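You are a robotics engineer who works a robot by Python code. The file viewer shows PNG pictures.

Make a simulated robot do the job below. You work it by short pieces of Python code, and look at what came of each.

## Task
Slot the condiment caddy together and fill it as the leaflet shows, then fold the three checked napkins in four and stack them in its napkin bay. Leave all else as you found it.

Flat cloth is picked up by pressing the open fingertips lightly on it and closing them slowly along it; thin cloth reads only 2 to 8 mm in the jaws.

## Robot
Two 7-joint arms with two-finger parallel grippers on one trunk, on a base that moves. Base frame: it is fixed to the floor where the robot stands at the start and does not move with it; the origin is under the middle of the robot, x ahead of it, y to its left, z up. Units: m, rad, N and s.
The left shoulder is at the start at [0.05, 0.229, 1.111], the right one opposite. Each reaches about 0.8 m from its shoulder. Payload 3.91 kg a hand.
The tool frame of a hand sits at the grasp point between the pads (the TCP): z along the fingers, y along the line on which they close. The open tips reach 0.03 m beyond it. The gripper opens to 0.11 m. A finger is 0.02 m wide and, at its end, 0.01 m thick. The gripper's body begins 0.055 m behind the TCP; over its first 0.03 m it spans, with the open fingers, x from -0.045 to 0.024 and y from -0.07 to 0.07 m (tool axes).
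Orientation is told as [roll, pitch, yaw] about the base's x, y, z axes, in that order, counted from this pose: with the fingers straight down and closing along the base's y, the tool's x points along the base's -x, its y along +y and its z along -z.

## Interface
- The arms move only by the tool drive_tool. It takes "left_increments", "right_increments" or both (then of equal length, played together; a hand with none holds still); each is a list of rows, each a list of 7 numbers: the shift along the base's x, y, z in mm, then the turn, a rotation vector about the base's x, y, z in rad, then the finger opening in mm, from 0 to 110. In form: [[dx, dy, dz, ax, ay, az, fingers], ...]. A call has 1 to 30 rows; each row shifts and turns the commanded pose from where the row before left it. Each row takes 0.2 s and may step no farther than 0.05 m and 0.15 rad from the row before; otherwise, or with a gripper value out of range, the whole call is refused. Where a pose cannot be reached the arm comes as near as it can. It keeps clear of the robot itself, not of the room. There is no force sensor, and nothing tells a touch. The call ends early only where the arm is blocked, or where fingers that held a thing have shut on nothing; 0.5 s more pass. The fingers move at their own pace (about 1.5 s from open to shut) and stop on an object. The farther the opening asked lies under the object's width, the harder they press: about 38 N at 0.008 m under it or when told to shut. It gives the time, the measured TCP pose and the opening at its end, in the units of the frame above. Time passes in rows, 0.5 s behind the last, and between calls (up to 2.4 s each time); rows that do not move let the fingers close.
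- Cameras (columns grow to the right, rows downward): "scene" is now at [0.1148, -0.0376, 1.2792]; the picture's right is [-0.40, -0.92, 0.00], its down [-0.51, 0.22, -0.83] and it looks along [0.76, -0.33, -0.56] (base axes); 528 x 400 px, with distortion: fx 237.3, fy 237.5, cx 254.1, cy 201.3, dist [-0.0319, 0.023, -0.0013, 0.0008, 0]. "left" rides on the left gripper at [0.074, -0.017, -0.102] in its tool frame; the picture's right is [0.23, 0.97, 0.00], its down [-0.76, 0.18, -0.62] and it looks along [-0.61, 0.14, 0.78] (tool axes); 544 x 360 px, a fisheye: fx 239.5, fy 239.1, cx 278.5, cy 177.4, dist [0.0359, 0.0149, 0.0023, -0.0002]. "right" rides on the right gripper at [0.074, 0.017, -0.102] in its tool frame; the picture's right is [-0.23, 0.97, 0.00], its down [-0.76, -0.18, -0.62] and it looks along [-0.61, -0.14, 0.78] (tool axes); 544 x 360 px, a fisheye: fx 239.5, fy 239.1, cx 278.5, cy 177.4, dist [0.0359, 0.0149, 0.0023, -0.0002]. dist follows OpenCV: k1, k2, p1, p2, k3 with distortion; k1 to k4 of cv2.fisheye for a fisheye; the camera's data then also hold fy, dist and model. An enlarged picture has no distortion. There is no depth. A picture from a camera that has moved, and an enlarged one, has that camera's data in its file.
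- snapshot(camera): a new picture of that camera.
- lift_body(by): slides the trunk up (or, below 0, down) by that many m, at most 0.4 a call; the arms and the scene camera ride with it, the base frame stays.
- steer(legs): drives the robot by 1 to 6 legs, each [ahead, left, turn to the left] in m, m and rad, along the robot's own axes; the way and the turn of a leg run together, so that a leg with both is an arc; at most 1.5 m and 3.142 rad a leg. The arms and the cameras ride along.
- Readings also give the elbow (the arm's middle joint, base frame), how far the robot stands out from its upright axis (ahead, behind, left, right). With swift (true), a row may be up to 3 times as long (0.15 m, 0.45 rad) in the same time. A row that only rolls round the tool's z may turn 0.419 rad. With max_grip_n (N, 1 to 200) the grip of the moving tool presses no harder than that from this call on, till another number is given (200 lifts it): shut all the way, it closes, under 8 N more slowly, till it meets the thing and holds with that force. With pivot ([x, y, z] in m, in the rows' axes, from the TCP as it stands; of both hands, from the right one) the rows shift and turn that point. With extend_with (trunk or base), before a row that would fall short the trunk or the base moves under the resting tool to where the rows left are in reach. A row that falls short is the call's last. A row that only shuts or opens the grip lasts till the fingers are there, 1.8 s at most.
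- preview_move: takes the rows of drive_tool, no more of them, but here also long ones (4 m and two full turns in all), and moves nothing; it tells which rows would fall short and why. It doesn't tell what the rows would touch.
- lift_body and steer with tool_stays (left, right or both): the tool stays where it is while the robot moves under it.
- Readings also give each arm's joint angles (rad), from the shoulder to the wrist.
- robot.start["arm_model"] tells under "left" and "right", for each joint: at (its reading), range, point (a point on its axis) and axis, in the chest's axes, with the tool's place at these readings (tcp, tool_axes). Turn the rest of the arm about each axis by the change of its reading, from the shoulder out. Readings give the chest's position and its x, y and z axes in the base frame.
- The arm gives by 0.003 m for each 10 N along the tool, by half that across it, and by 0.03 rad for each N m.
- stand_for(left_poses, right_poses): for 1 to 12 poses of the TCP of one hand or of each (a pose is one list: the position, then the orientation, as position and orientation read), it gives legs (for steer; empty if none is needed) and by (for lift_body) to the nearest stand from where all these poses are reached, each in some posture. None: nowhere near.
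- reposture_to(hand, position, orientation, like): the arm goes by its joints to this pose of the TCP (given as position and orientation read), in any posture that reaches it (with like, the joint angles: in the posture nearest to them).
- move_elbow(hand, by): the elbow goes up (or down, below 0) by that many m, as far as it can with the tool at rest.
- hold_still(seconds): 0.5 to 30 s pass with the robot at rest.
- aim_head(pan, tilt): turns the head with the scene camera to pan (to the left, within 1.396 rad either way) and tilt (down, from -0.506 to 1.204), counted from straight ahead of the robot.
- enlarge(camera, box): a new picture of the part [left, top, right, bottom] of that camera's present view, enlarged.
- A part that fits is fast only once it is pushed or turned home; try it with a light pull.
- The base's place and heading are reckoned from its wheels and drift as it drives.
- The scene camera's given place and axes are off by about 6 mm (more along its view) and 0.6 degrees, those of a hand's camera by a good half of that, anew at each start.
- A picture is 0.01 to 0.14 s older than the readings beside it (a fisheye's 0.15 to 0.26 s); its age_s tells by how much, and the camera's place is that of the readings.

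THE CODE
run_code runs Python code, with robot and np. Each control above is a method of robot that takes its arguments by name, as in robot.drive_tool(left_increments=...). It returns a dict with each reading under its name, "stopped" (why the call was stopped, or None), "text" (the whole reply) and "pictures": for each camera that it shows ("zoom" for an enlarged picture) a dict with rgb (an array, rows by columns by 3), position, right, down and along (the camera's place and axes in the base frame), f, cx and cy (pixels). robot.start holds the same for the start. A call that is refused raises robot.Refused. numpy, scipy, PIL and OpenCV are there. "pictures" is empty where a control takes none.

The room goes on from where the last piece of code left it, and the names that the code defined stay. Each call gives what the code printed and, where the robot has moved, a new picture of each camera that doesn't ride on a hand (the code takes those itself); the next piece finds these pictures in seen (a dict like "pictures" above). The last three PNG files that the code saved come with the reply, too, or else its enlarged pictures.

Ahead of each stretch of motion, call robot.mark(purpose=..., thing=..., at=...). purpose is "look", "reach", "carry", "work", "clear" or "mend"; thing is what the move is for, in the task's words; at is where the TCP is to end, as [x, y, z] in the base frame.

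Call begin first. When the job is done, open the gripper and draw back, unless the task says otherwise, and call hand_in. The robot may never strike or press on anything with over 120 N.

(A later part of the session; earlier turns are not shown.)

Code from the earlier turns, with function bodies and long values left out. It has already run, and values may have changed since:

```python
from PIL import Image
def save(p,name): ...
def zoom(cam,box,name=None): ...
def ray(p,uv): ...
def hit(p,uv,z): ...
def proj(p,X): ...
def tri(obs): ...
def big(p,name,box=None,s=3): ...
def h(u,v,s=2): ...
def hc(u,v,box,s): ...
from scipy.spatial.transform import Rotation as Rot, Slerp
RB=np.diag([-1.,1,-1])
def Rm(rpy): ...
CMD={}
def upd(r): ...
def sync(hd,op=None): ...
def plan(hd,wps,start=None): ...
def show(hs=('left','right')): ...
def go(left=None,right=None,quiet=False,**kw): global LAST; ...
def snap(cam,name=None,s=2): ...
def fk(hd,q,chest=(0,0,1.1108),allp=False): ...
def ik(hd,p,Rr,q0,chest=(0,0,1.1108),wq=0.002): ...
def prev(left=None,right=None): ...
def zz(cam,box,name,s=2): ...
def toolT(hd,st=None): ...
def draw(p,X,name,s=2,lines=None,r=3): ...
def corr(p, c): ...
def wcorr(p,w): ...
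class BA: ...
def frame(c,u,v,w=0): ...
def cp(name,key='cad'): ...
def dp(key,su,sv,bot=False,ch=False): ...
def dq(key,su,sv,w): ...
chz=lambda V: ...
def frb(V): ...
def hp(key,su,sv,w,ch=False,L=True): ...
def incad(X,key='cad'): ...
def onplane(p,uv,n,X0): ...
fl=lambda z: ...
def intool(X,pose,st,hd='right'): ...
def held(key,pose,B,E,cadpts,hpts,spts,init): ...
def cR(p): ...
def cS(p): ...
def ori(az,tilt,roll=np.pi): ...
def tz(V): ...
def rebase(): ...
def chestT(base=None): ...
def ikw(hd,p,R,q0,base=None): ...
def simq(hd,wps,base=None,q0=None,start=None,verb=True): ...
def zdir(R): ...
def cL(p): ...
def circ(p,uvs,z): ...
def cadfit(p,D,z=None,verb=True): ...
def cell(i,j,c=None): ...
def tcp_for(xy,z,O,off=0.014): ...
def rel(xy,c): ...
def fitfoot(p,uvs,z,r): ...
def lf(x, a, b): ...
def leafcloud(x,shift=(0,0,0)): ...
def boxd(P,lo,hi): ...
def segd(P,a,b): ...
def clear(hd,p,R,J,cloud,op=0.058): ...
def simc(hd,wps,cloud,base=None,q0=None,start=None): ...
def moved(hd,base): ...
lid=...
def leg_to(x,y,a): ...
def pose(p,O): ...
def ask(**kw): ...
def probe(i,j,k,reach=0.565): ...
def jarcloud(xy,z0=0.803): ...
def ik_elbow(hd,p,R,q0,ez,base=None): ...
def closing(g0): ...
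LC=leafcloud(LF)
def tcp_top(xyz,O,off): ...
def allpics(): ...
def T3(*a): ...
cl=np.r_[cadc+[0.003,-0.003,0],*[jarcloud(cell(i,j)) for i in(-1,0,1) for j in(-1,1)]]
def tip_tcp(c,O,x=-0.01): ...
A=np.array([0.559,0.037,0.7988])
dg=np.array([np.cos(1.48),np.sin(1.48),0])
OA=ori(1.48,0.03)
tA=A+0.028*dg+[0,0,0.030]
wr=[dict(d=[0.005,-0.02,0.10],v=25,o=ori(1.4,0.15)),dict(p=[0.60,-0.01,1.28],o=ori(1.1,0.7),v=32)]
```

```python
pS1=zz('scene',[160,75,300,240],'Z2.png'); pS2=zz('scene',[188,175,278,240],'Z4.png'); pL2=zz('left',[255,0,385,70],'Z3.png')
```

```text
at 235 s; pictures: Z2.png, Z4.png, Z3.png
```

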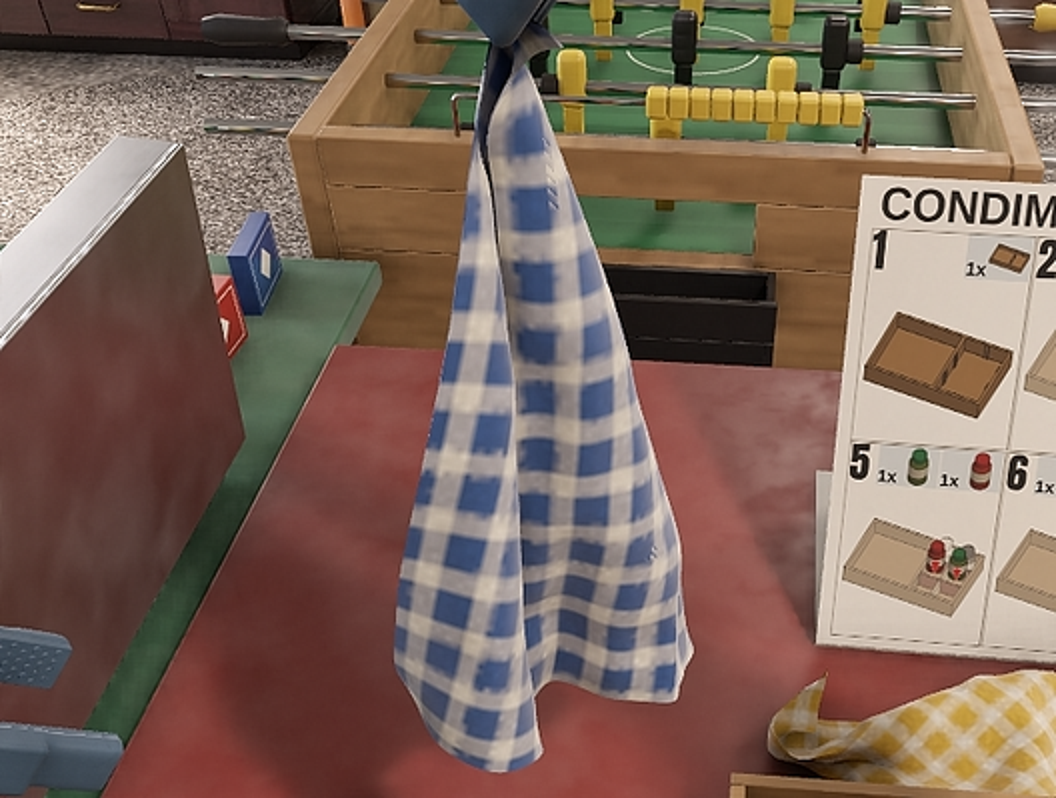

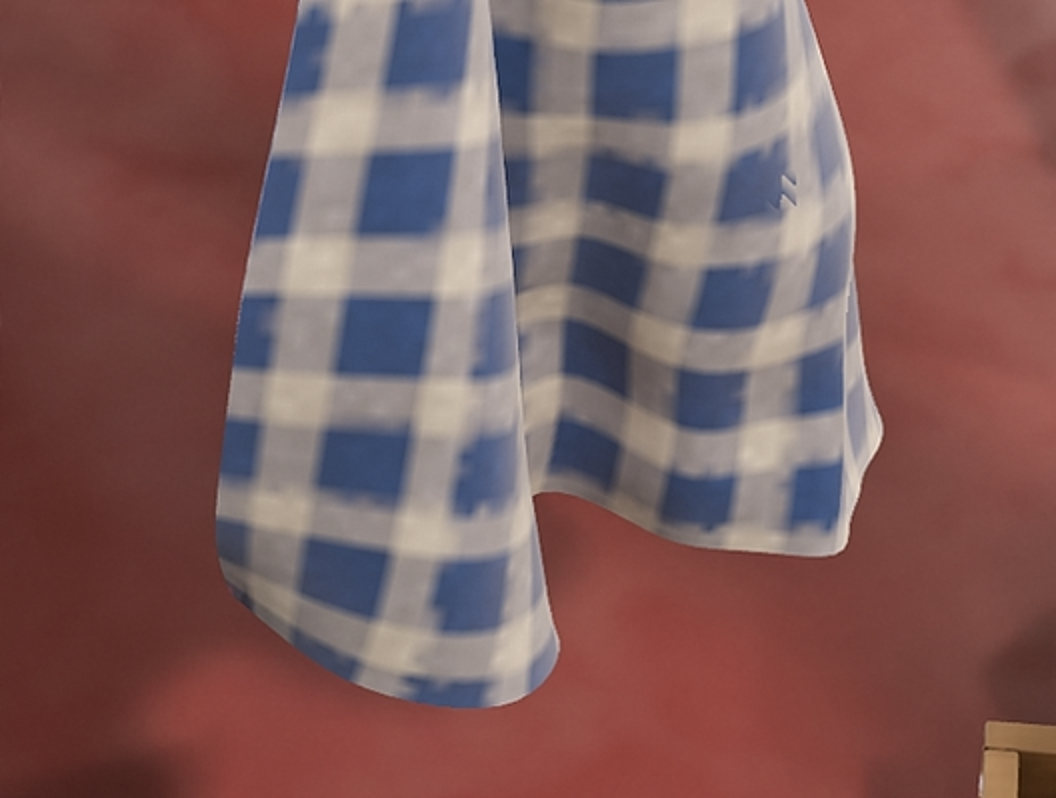

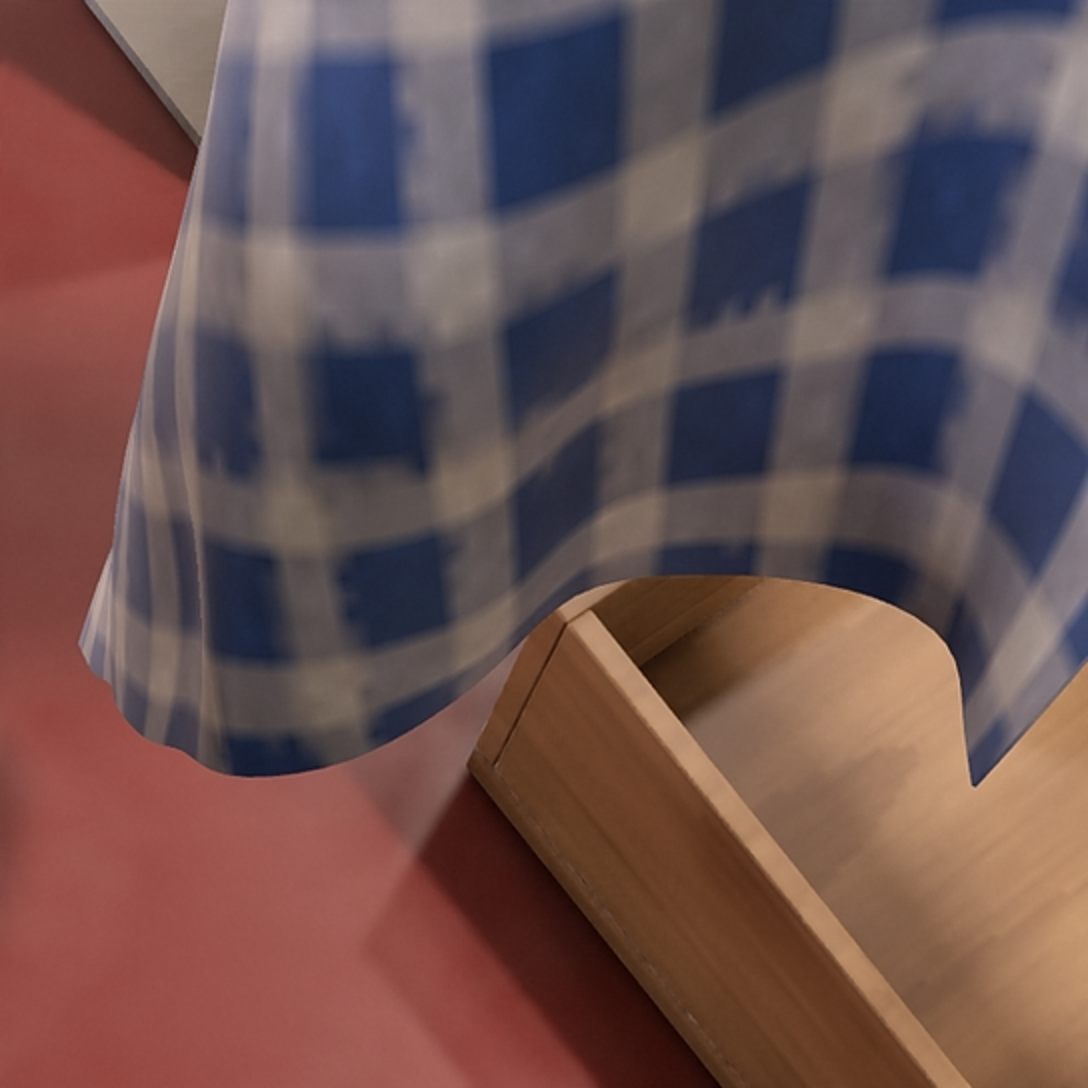

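```python
r=robot.hold_still(seconds=4); upd(r)
ims=[snap('scene')['rgb'][60:260,170:300] for i in range(6)]
Image.fromarray(np.concatenate(ims,1)).resize((6*130*2,400),Image.BICUBIC).save('Z2.png')
pS2=zz('scene',[188,175,278,240],'Z4.png'); pL2=zz('left',[255,0,385,70],'Z3.png')
```

```text
at 241 s; pictures: scene, Z2.png, Z4.png, Z3.png
```

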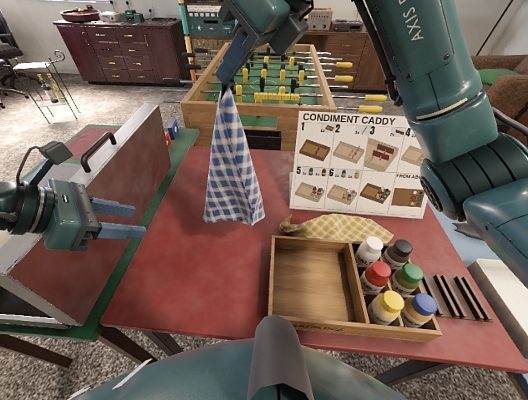

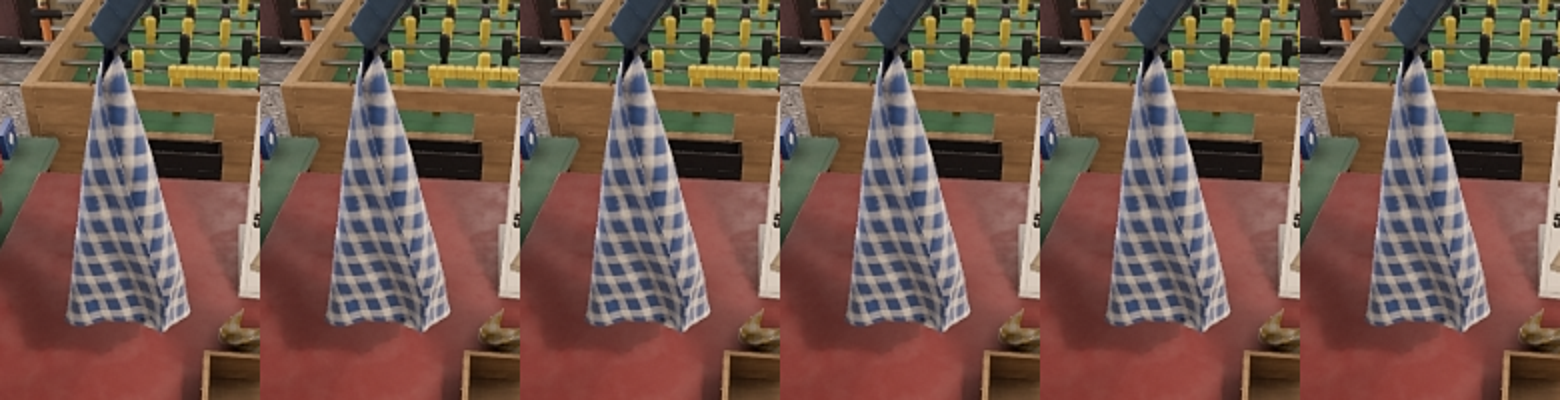

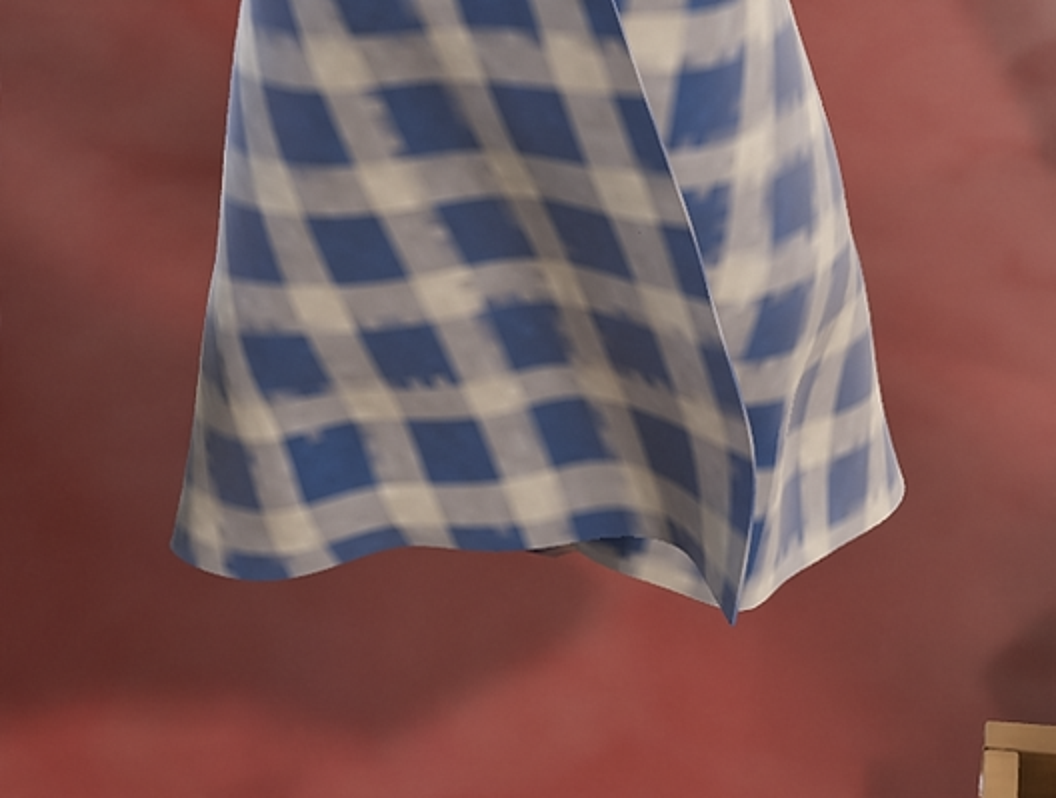

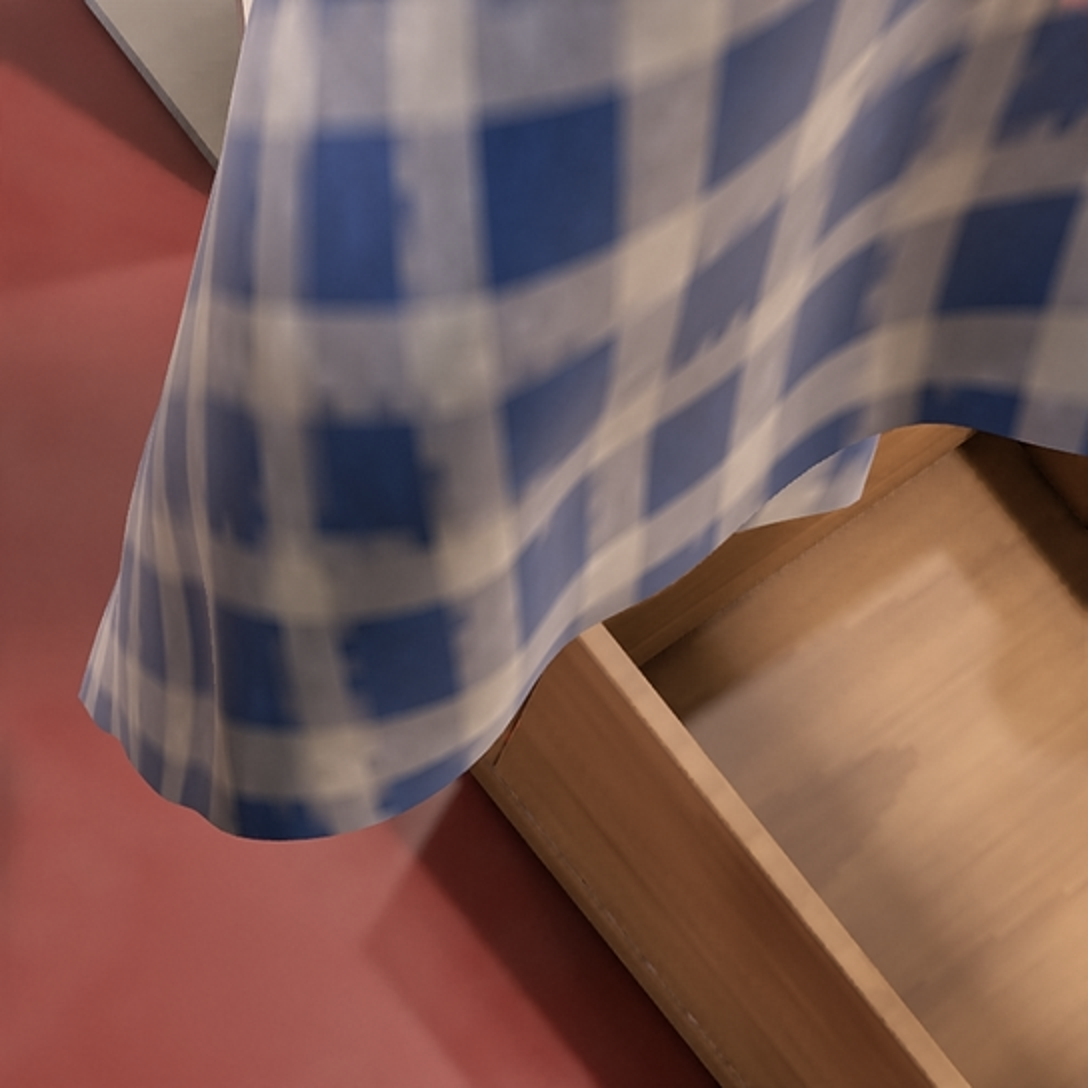

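```python
ims=[]
for i in range(4):
    r=robot.hold_still(seconds=2.2); upd(r); ims.append(snap('scene')['rgb'][60:260,170:300])
Image.fromarray(np.concatenate(ims,1)).resize((4*130*3,600),Image.BICUBIC).save('Z2.png')
pS2=zz('scene',[188,175,278,240],'Z4.png'); pL2=zz('left',[255,0,425,90],'Z3.png')
```

```text
at 250 s; pictures: scene, Z2.png, Z4.png, Z3.png
```

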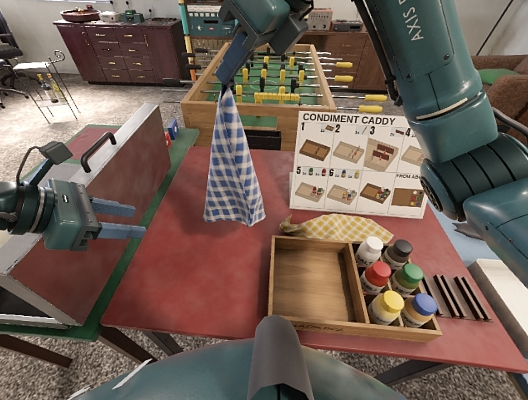

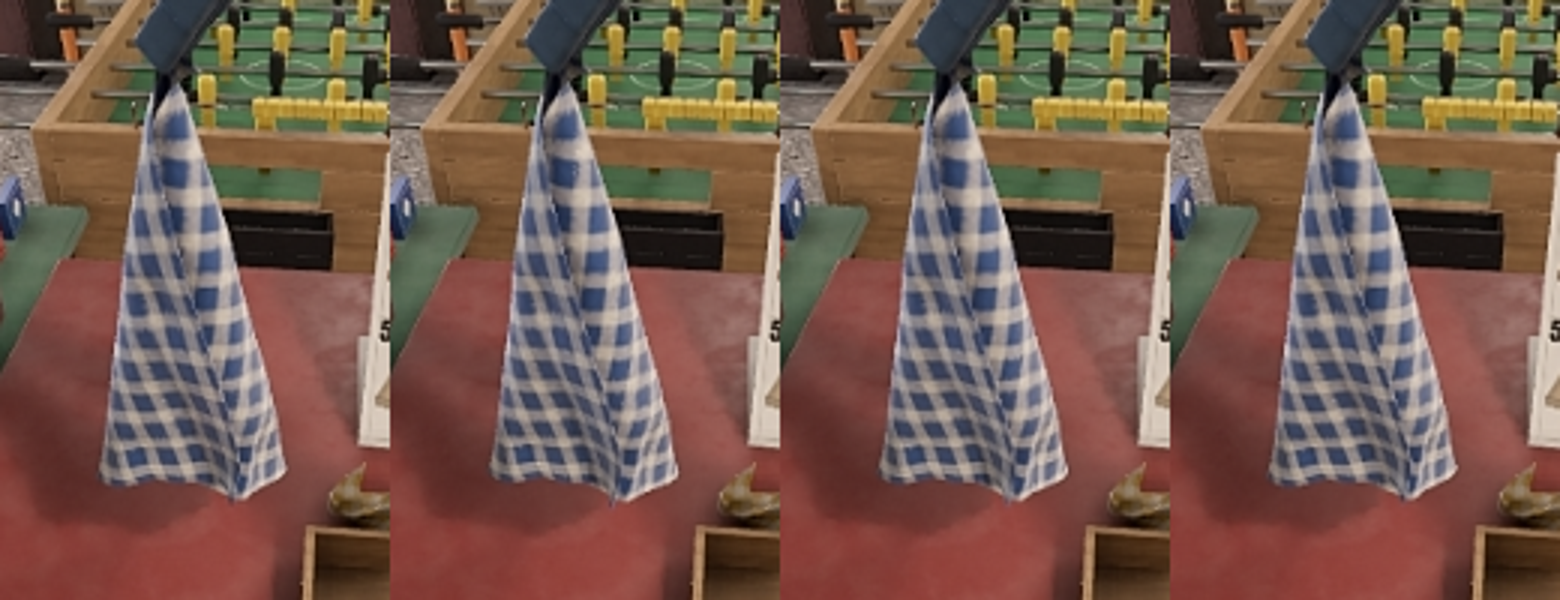

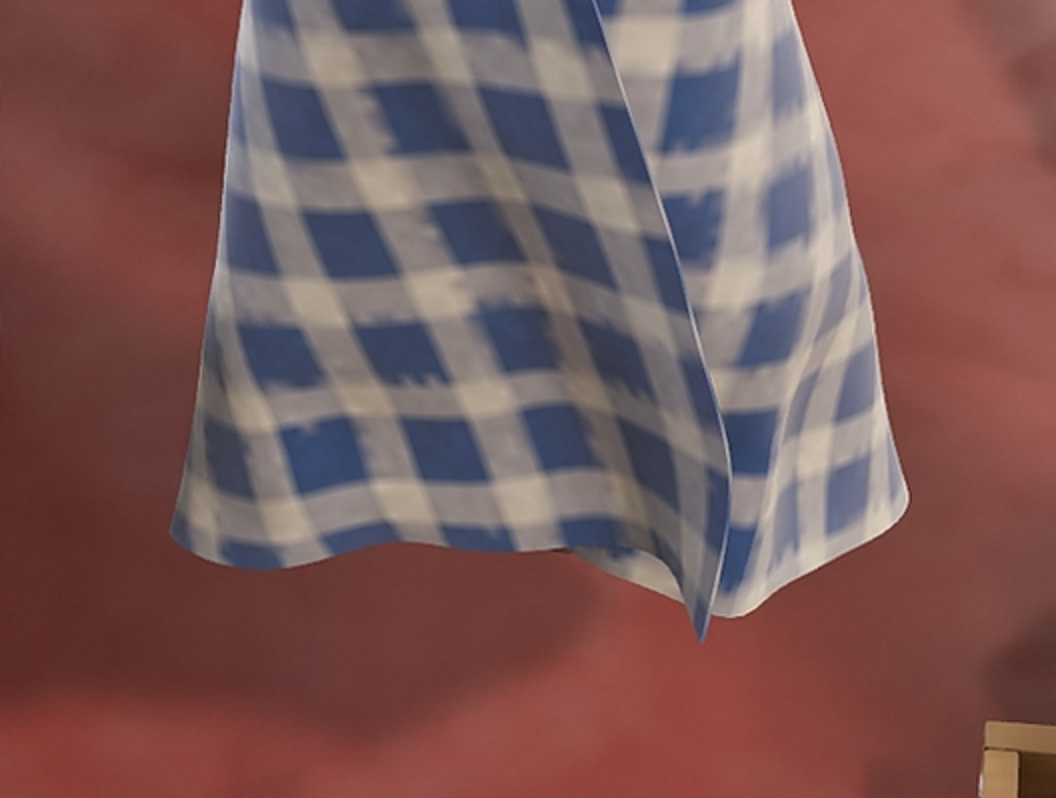

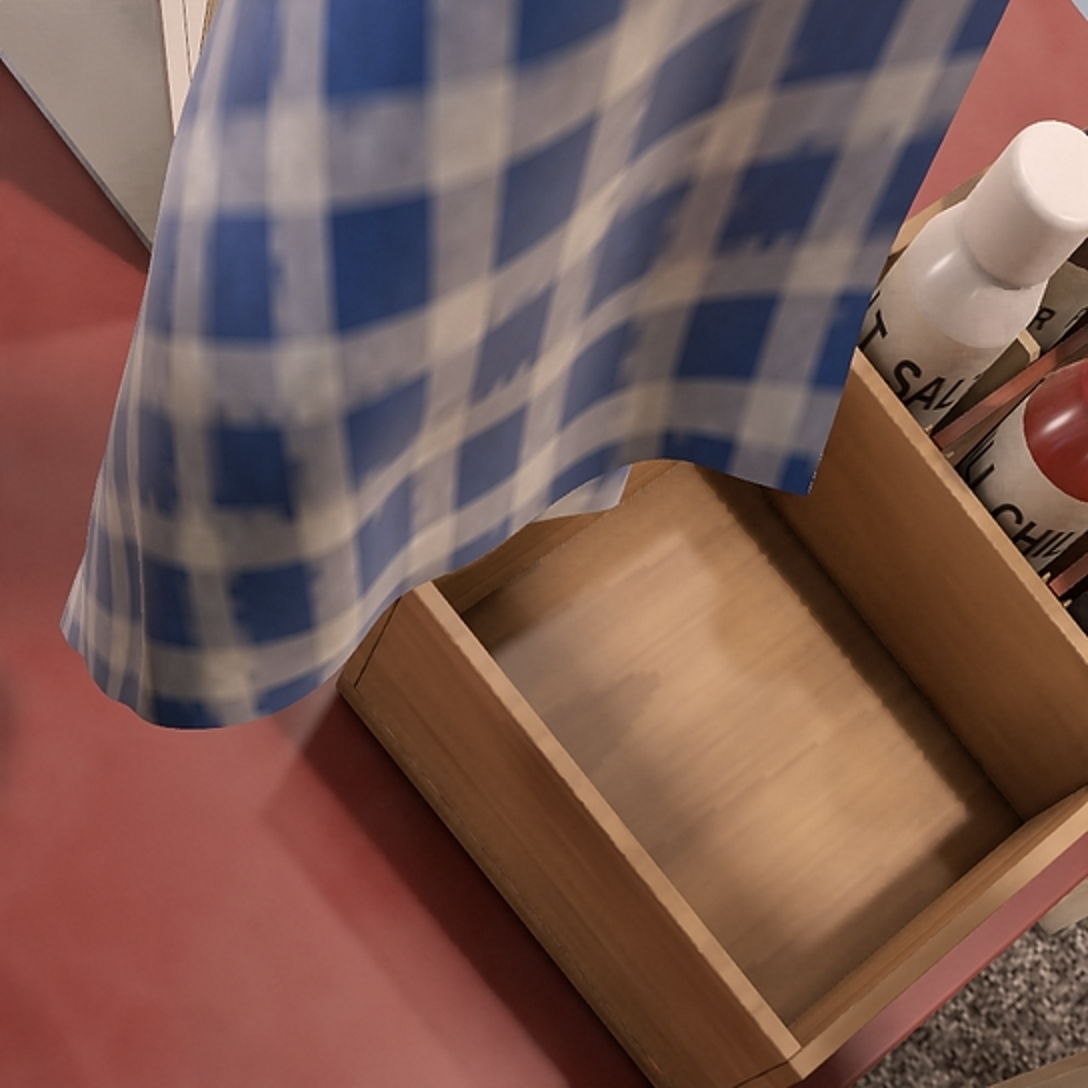

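```python
S_,L_=cS(pS2),cL(pL2)
def tricurve(Pa,uva,Pb,curve):
    c=np.array(curve,float); pts=np.concatenate([np.linspace(c[i],c[i+1],25) for i in range(len(c)-1)])
    res=[tri([(Pa,h(*uva)),(Pb,h(*q))]) for q in pts]; k=int(np.argmin([sum(x[1]) for x in res])); return res[k][0],res[k][1],pts[k]
print(T3((S_,(703,641)),(L_,(810,494))))
for uv in [(715,590),(731,490),(715,400),(680,260),(600,10)]: print('side',tricurve(S_,uv,L_,[(810,494),(830,435),(858,345),(900,225),(950,115),(1008,0)]))
for uv in [(680,595),(655,558),(600,549),(500,550),(400,541),(260,569)]: print('bottom',tricurve(S_,uv,L_,[(810,494),(750,478),(670,459),(620,468),(530,522),(430,580),(330,680),(200,729)]))
T0,R0=toolT('right'); print(T0+R0@[0,0,0.03])
```

```text
(array([ 0.5329, -0.0295,  0.9998]), [0.0013, 0.0013])
side (array([ 0.5372, -0.031 ,  1.0062]), [0.0001, 0.0001], array([824.1667, 452.2083]))
side (array([ 0.5464, -0.0336,  1.0215]), [0.0001, 0.0001], array([865., 325.]))
side (array([ 0.5522, -0.0309,  1.037 ]), [0.0001, 0.0001], array([906.25, 211.25]))
side (array([ 0.5578, -0.0254,  1.0626]), [0.0006, 0.0006], array([1008.,    0.]))
side (array([ 0.5644, -0.0092,  1.0855]), [0.0185, 0.0185], array([1008.,    0.]))
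bottom (array([ 0.5413, -0.0248,  0.9997]), [0.0, 0.0], array([765., 482.]))
bottom (array([ 0.57  , -0.0183,  0.9753]), [0.0, 0.0], array([575., 495.]))
bottom (array([ 0.5463, -0.011 ,  1.0057]), [0.0, 0.0], array([723.3333, 471.6667]))
bottom (array([0.5301, 0.0034, 1.0241]), [0.0, 0.0], array([807.5   , 493.3333]))
bottom (array([0.5742, 0.0296, 0.974 ]), [0.0001, 0.0001], array([405., 605.]))
bottom (array([0.5888, 0.0615, 0.9476]), [0.0001, 0.0001], array([216.25 , 722.875]))
[0.6095 0.0081 1.2558]
at 250 s; pictures: none, as the robot has not moved
```

```python
def smooth(hd,p1,O1,n,g=None,start=None):
    p0,R0,g0=start or CMD[hd]; rv=(O1*R0.inv()).as_rotvec(); out=[]
    for i in range(1,n+1):
        s=0.5-0.5*np.cos(np.pi*i/n); w=dict(p=p0+(np.array(p1)-p0)*s,o=Rot.from_rotvec(rv*s)*R0,n=1)
        if g is not None: w['g']=g
        out.append(w)
    return out
def tcp_at_tip(c,O,d=0.03): return np.array(c)-d*zdir(O)
Or1=ori(0.55,0.7); pr1=tcp_at_tip([0.685,0.0,1.256],Or1)
Ol1=ori(-0.42,1.2); pl1=np.array([0.53,0.045,1.04])
simc('left',[dict(p=pl1,o=Ol1),dict(p=[0.61,0.01,1.01])],lid); simc('right',[dict(p=pr1,o=Or1)],cl)
r=prev(left=[dict(p=pl1,o=Ol1),dict(p=[0.61,0.01,1.01])],right=[dict(p=pr1,o=Or1)])
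```

```text
[0.53  0.045 1.04 ] [-0.28 -0.38 -0.02  2.49 -2.84  1.15 -0.64] 0.0188 elb [0.12 0.07 0.95] wr [0.37 0.13 1.1 ] 0.087 fore
[0.61 0.01 1.01] [-0.07 -0.38  0.01  2.17 -2.84  1.02 -0.65] 0.0255 elb [0.18 0.07 0.94] wr [0.45 0.1  1.06] 0.182 fore
[ 0.669 -0.01   1.279] [ 1.51 -0.04 -0.78  1.37 -2.25  1.71  0.45] 0.0 elb [ 0.46 -0.27  1.22] wr [ 0.56 -0.07  1.42] 0.234 upper
left hand would fall short: row 1, 2 (row 1: joint 4 at its end (1 is at the shoulder); short by 0.1 m and 0.419 rad; another posture of the arm reaches the last pose; with extend_with the robot looks for a place from which the rows are in reach)
at 250 s; pictures: scene
```

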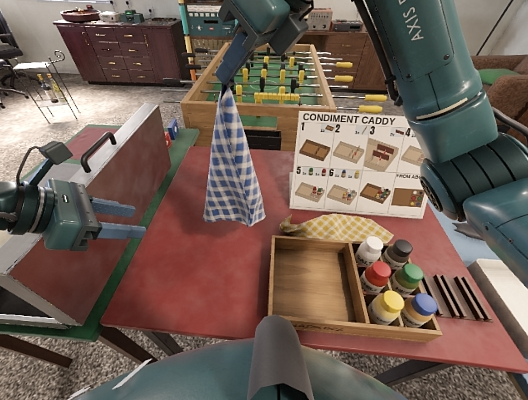

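```python
Or1=ori(0.55,0.7); pr1=tcp_at_tip([0.72,-0.04,1.256],Or1)
Ol1=ori(-0.42,1.15); pl1=np.array([0.575,0.005,1.035])
wl=[dict(p=[0.56,0.12,1.035],o=ori(-0.7,0.92),n=6),dict(p=pl1,o=Ol1,n=7)]
simc('left',wl+[dict(p=[0.65,-0.03,1.01])],lid); simc('right',[dict(p=pr1,o=Or1)],np.r_[cl,LC])
r=prev(left=[dict(w,pn=3) for w in wl]+[dict(p=[0.65,-0.03,1.01])],right=[dict(p=pr1,o=Or1)])
```

```text
[0.56  0.12  1.035] [ 1.7   1.33 -2.04  2.36 -2.49  0.55  0.9 ] 0.0 elb [0.3  0.47 1.23] wr [0.44 0.22 1.15] 0.08 body
[0.575 0.005 1.035] [-0.12 -0.38 -0.02  2.32 -2.84  1.16 -0.62] 0.0428 elb [0.16 0.07 0.94] wr [0.42 0.11 1.09] 0.035 upper
[ 0.65 -0.03  1.01] [ 1.98  0.23 -2.43  1.98 -2.84  0.99  2.23] 0.0453 elb [0.48 0.22 1.34] wr [0.49 0.01 1.12] 0.196 fore
[ 0.704 -0.05   1.279] [ 1.51  0.02 -0.75  1.28 -2.23  1.67  0.32] 0.0 elb [ 0.46 -0.29  1.23] wr [ 0.6  -0.11  1.42] 0.234 upper
left hand would fall short: row 6, 7 (row 6: joint 1, 2 at its end (1 is at the shoulder); short by 0.019 m and 0.052 rad; another posture of the arm reaches the last pose; with extend_with the robot looks for a place from which the rows are in reach)
at 250 s; pictures: scene
```

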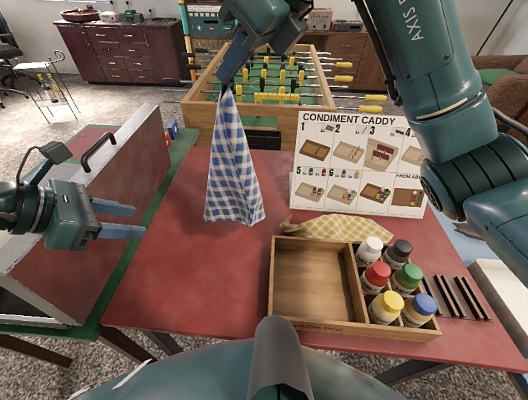

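```python
for azr,azl,tl in ((0.1,-0.8,1.05),(-0.1,-1.0,1.1)):
    Or1=ori(azr,0.7); pin=np.array([0.68,-0.05,1.256]); pr1=tcp_at_tip(pin,Or1)
    cor=pin+Rot.from_euler('z',azr-1.1).apply([-0.076,-0.038,-0.256])
    Ol1=ori(azl,tl); g_=cor+[0.018*np.cos(azl),0.018*np.sin(azl),0.008]; pg=g_-0.015*zdir(Ol1); pl1=pg-0.06*zdir(Ol1); print(cor,pl1,pg)
    wl=[dict(p=pl1,o=Ol1),dict(p=pg),dict(p=[0.60,0.2,1.13],o=ori(-1.57,0.2))]
    simc('left',wl,lid); simc('right',[dict(p=pr1,o=Or1)],np.r_[cl,LC])
    r=prev(left=[dict(w,pn=3) for w in wl],right=[dict(p=pr1,o=Or1,pn=3)])
```

```text
[ 0.607  -0.0066  1.    ] [0.5742 0.0272 1.0453] [ 0.6104 -0.0102  1.0155]
[0.574 0.027 1.045] [ 1.44  1.05 -1.78  2.29 -2.76  0.61  1.13] 0.0 elb [0.38 0.43 1.2 ] wr [0.46 0.15 1.14] 0.095 body
[ 0.61  -0.01   1.015] [ 1.37  0.87 -1.76  2.1  -2.82  0.6   1.17] 0.0 elb [0.42 0.39 1.18] wr [0.5  0.11 1.11] 0.087 fore
[0.6  0.2  1.13] [ 2.1   1.03 -1.98  1.74 -1.16  1.44 -0.84] 0.0 elb [0.36 0.43 1.31] wr [0.6  0.24 1.32] 0.119 fore
[ 0.661 -0.052  1.279] [ 1.53 -0.02 -0.84  1.46 -2.43  1.91  0.84] 0.0 elb [ 0.46 -0.28  1.23] wr [ 0.54 -0.06  1.42] 0.231 upper
every row is in reach
[0.617  0.0071 1.    ] [0.5907 0.0482 1.042 ] [0.6195 0.0032 1.0148]
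[0.591 0.048 1.042] [ 1.47  1.13 -1.82  2.14 -2.28  0.24  0.53] 0.0 elb [0.36 0.44 1.21] wr [0.5  0.19 1.13] 0.09 body
[0.62  0.003 1.015] [ 1.31  0.94 -1.69  1.99 -2.42  0.29  0.63] 0.0 elb [0.4  0.41 1.18] wr [0.53 0.15 1.1 ] 0.074 fore
[0.6  0.2  1.13] [ 1.96  1.05 -1.81  1.74 -1.22  1.51 -0.82] 0.0001 elb [0.37 0.43 1.29] wr [0.6  0.24 1.32] 0.108 fore
[ 0.661 -0.048  1.279] [ 1.56 -0.08 -0.88  1.39 -2.5   1.99  1.  ] 0.0 elb [ 0.46 -0.26  1.24] wr [ 0.54 -0.04  1.42] 0.231 upper
every row is in reach
at 250 s; pictures: scene
```

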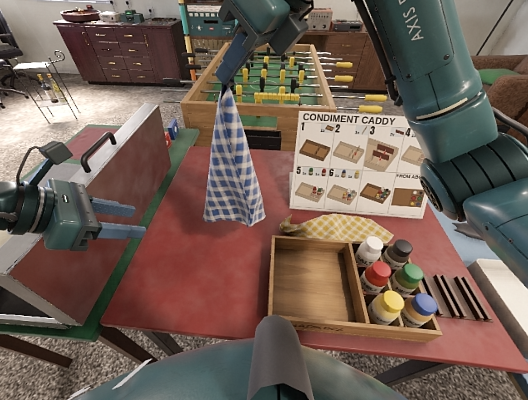

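```python
Or1=ori(0.0,0.62); pin=np.array([0.68,-0.05,1.256]); pr1=tcp_at_tip(pin,Or1)
Ol1=ori(-0.9,1.08); pl1=np.array([0.572,0.052,1.05])
wr=smooth('right',pr1,Or1,14); wl=[dict(n=3)]+smooth('left',pl1,Ol1,11,g=50)
robot.mark(purpose='reach',thing='blue checked napkin (second corner)',at=[0.615,-0.005,1.015])
r=go(left=wl,right=wr)
r=robot.hold_still(seconds=4); upd(r)
pS2=zz('scene',[170,130,310,240],'Z4.png'); pL2=zz('left',[170,0,390,200],'Z3.png')
```

```text
left [0.5714 0.0524 1.0493] [0.    1.073 2.243] open 0.05 q [1.529, 1.166, -1.869, 2.272, -2.613, 0.389, 0.925] elb [0.3492, 0.4478, 1.2169]
right [ 0.6633 -0.0495  1.2789] [-0.005  0.62   3.14 ] open 0.0014 q [1.749, 0.056, -1.121, 1.34, -2.093, 1.796, 1.051] elb [0.4551, -0.297, 1.2921]
t 253.2 base [0.1207, -0.0444, -0.081] chest [0.12, -0.0413, 1.2288]
at 257 s; pictures: scene, Z4.png, Z3.png
```

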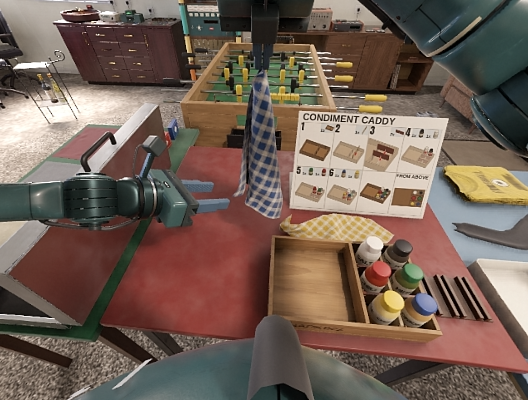

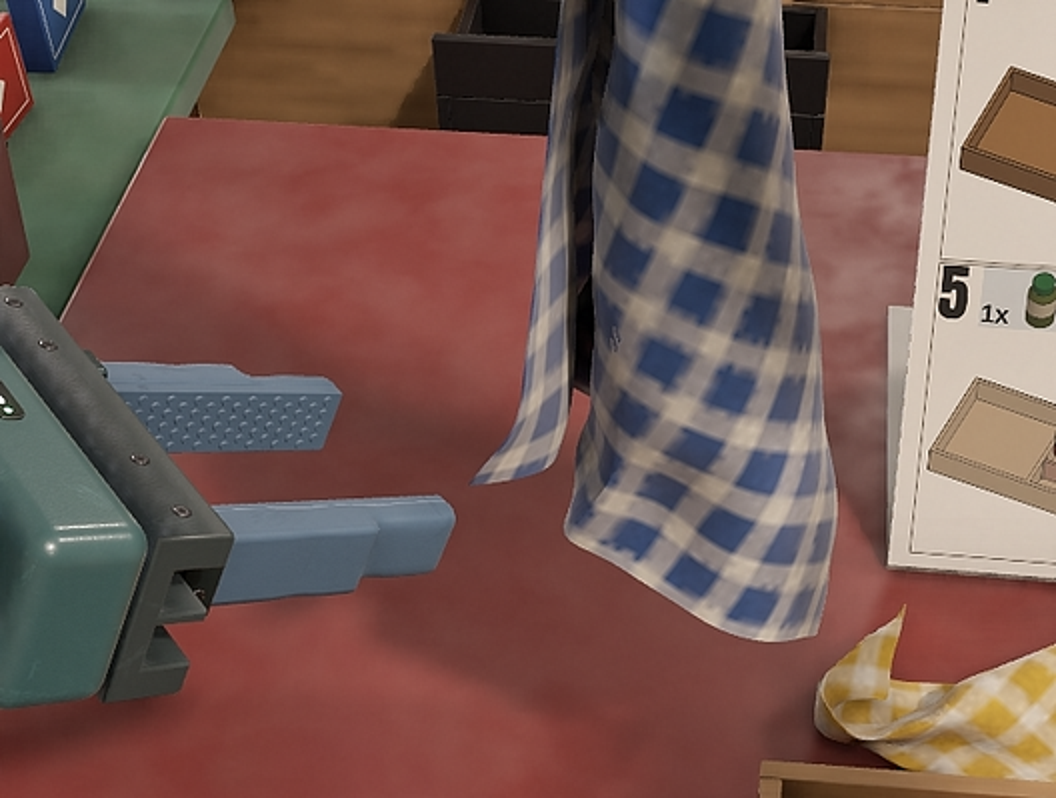

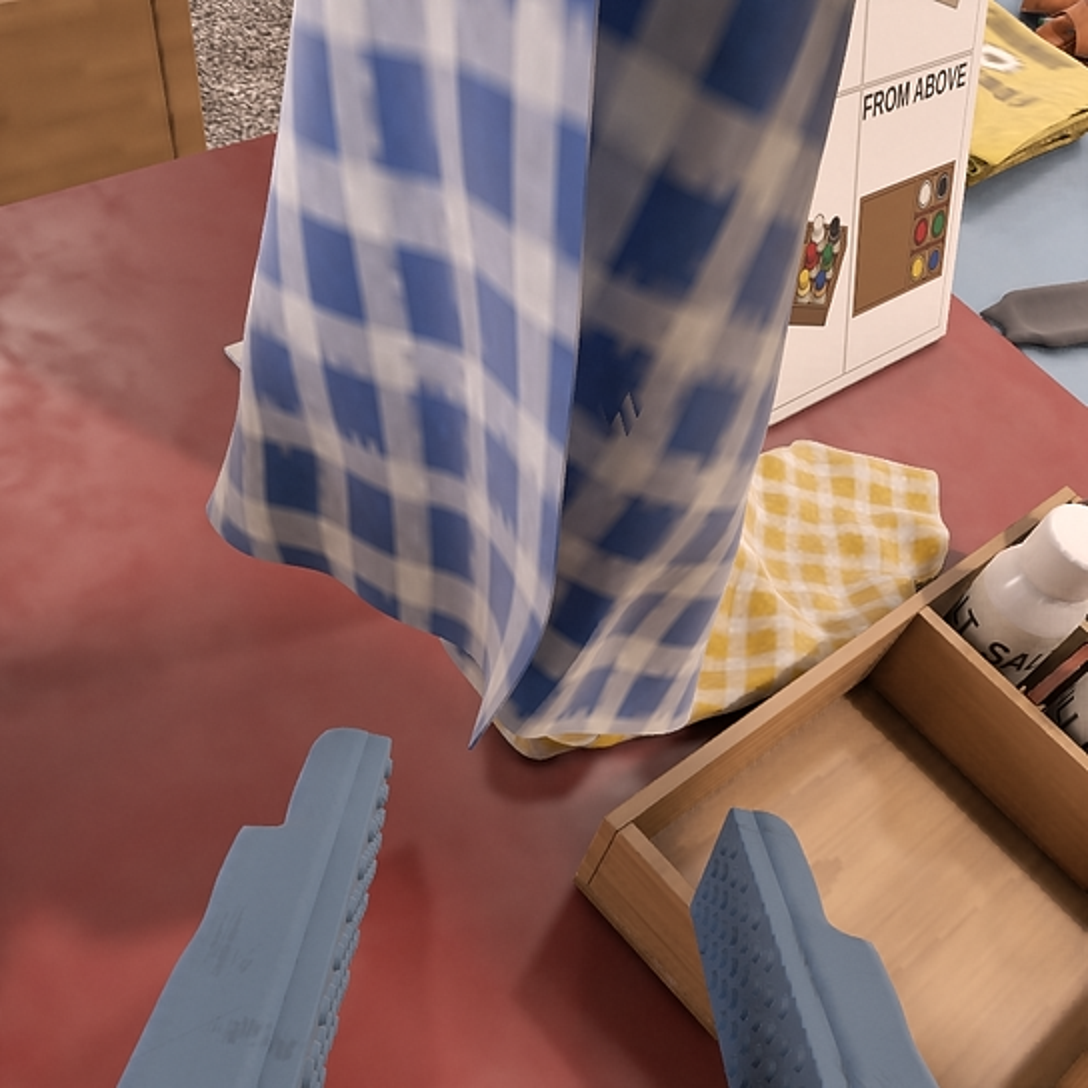

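```python
S_,L_=cS(pS2),cL(pL2)
print(T3((S_,(471,484)),(L_,(471,750))))
for uv in [(490,460),(510,435),(525,380),(537,250)]: print('side',tricurve(S_,uv,L_,[(471,750),(495,712),(520,680),(543,640),(553,600),(562,500),(570,420),(580,250),(597,0)]))
for uv in [(510,481),(545,470)]: print('bottom',tricurve(S_,uv,L_,[(471,750),(480,705),(481,670),(460,648),(400,622),(330,575),(250,555)]))
pS2=zz('scene',[170,130,310,240],'Z4.png'); pL2=zz('left',[170,0,390,200],'Z3.png')
```

```text
(array([0.62  , 0.0106, 0.9988]), [0.0007, 0.0007])
side (array([0.6192, 0.0036, 1.0107]), [0.0, 0.0], array([507.5, 696. ]))
side (array([ 0.6193, -0.0031,  1.0211]), [0.0, 0.0], array([541.0833, 643.3333]))
side (array([ 0.6246, -0.0079,  1.0381]), [0.0002, 0.0002], array([557.875 , 545.8333]))
side (array([ 0.6363, -0.0123,  1.0769]), [0.0, 0.0], array([579.1667, 264.1667]))
bottom (array([ 0.6285, -0.0009,  0.9928]), [0.0001, 0.0001], array([479.25, 708.75]))
bottom (array([ 0.6387, -0.0113,  0.9883]), [0.0, 0.0], array([478.375, 667.25 ]))
at 257 s; pictures: Z4.png, Z3.png
```

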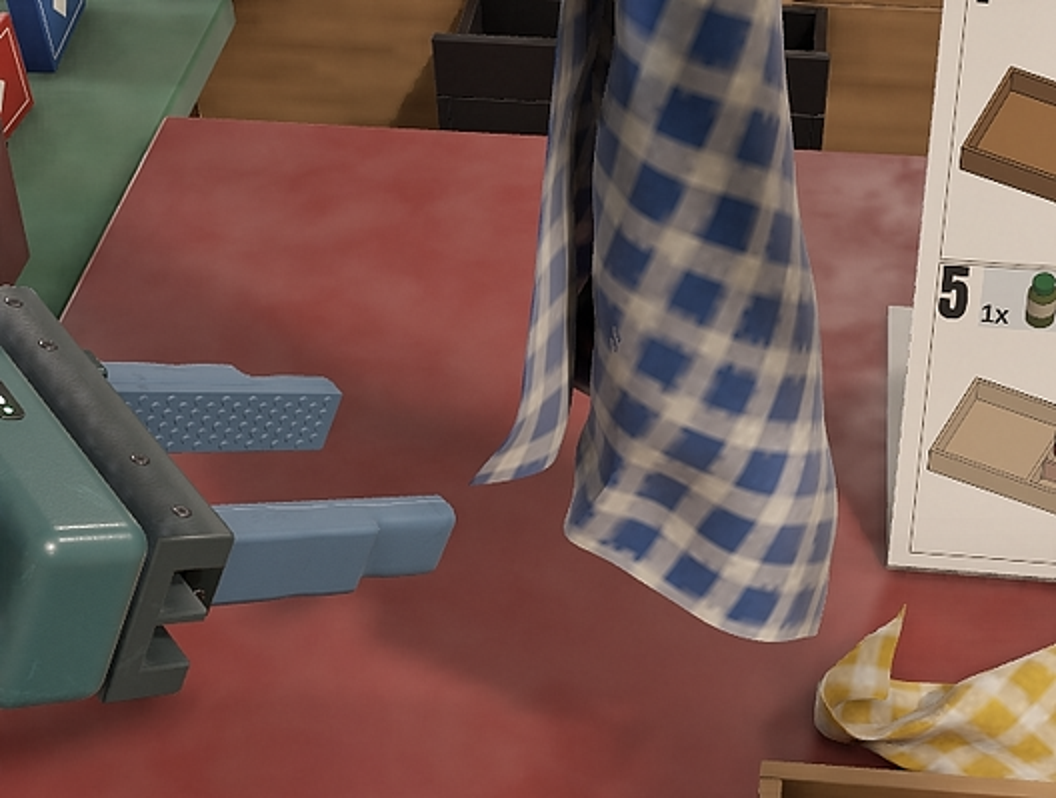

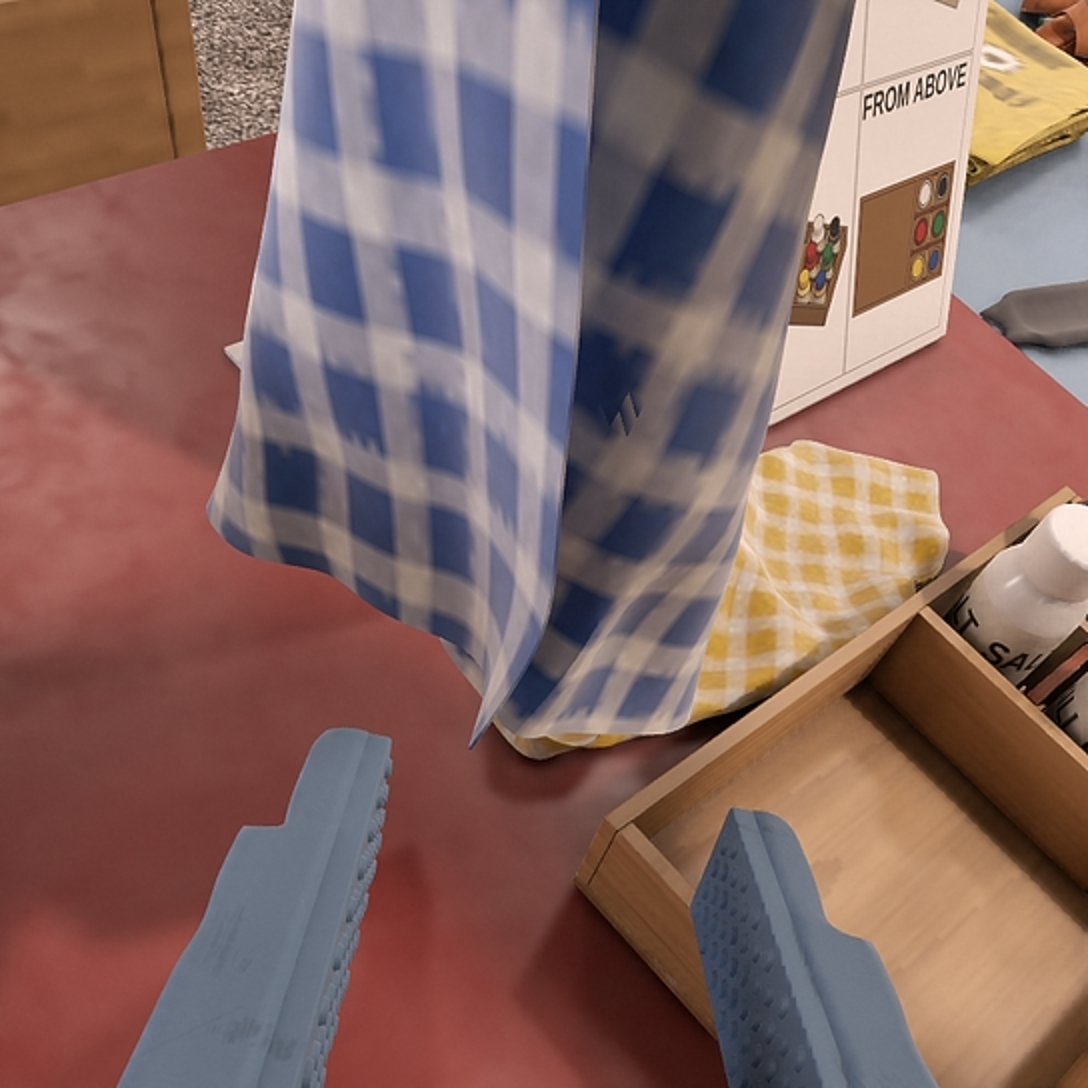

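```python
cor=np.array([0.620,0.0106,0.9988]); M=Ol1.as_matrix()@RB
pg=cor+0.014*M[:,0]-0.003*M[:,2]+0.003*M[:,1]; print(pg,M[:,1])
r=go(left=[dict(p=pg-0.04*M[:,2],g=38,n=2),dict(p=pg,n=3)])
pS2=zz('scene',[190,150,300,235],'Z4.png'); pL2=zz('left',[190,40,370,220],'Z3.png')
```

```text
[0.6201 0.0056 1.0126] [-0.7833 -0.6216 -0.    ]
left [0.6191 0.0061 1.0125] [0.002 1.075 2.243] open 0.038 q [1.26, 0.939, -1.634, 2.04, -2.608, 0.424, 0.836] elb [0.396, 0.4049, 1.166]
t 258.5 base [0.1207, -0.0444, -0.081] chest [0.1201, -0.0415, 1.2286]
at 259 s; pictures: scene, Z4.png, Z3.png
```

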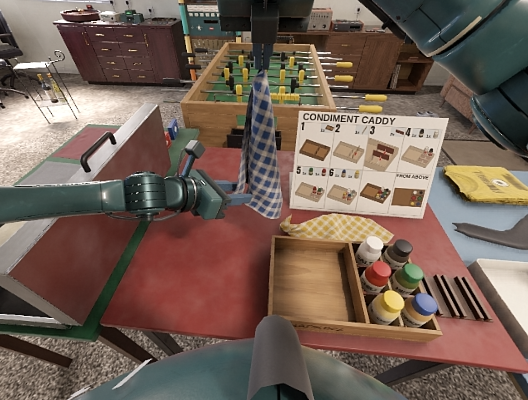

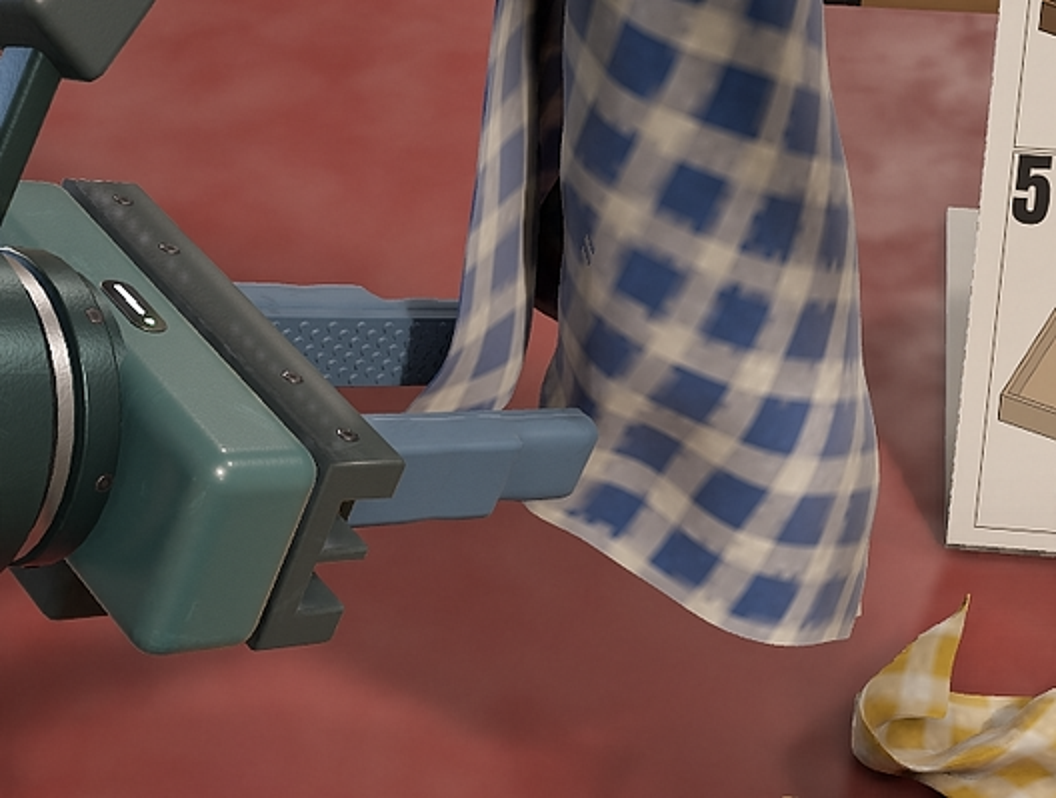

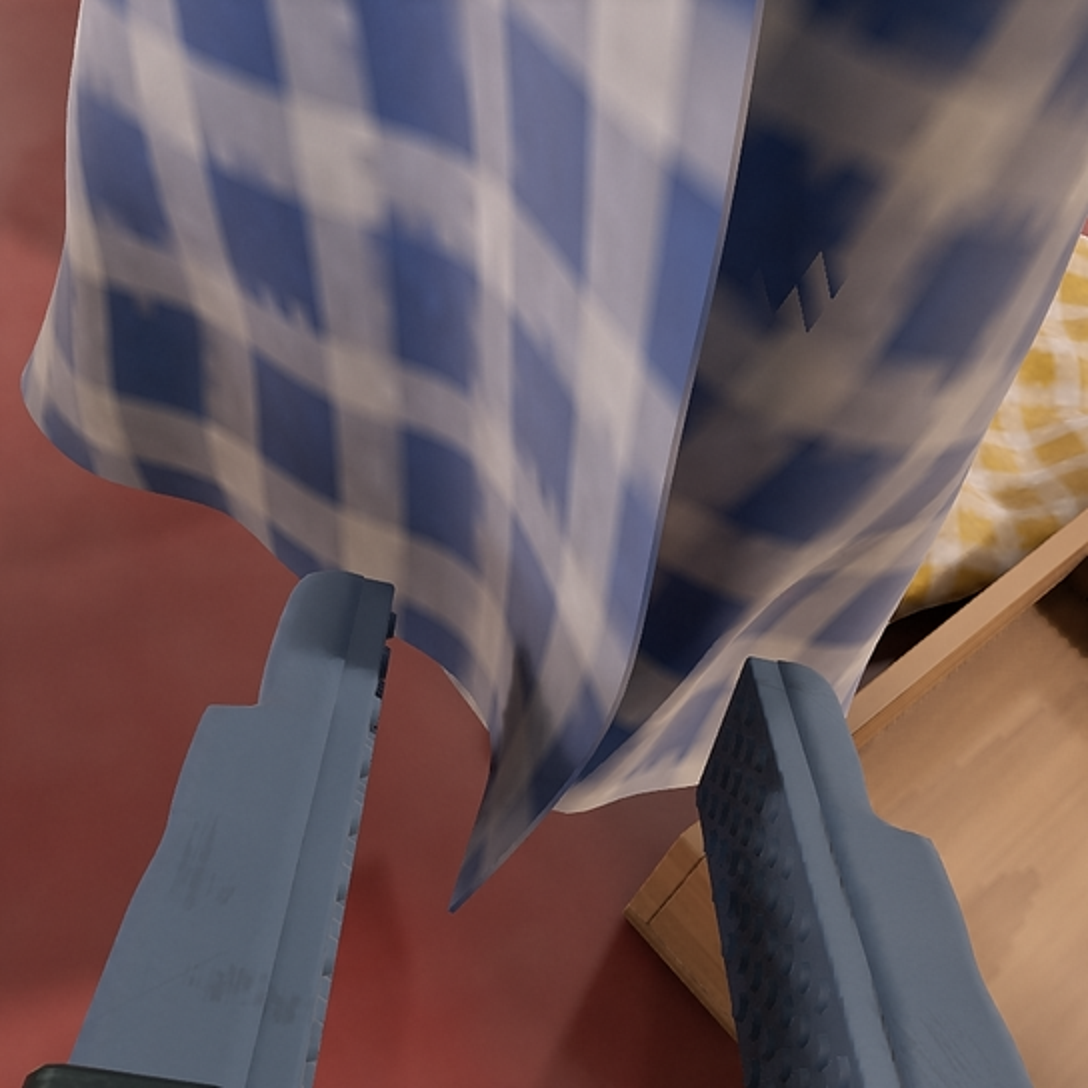

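```python
robot.mark(purpose='work',thing='blue checked napkin (grip the second corner)',at=[float(x) for x in pg])
r=go(left=[dict(g=20,n=1),dict(g=0,n=1)],max_grip_n=200)
pS2=zz('scene',[190,150,300,235],'Z4.png'); pL2=zz('left',[190,40,370,220],'Z3.png')
```

```text
left [0.6191 0.0061 1.0124] [0.002 1.075 2.243] open 0.0017 q [1.258, 0.939, -1.632, 2.04, -2.609, 0.424, 0.836] elb [0.396, 0.4049, 1.166]
t 259.7 base [0.1207, -0.0444, -0.081] chest [0.12, -0.0414, 1.2286]
at 260 s; pictures: scene, Z4.png, Z3.png
```

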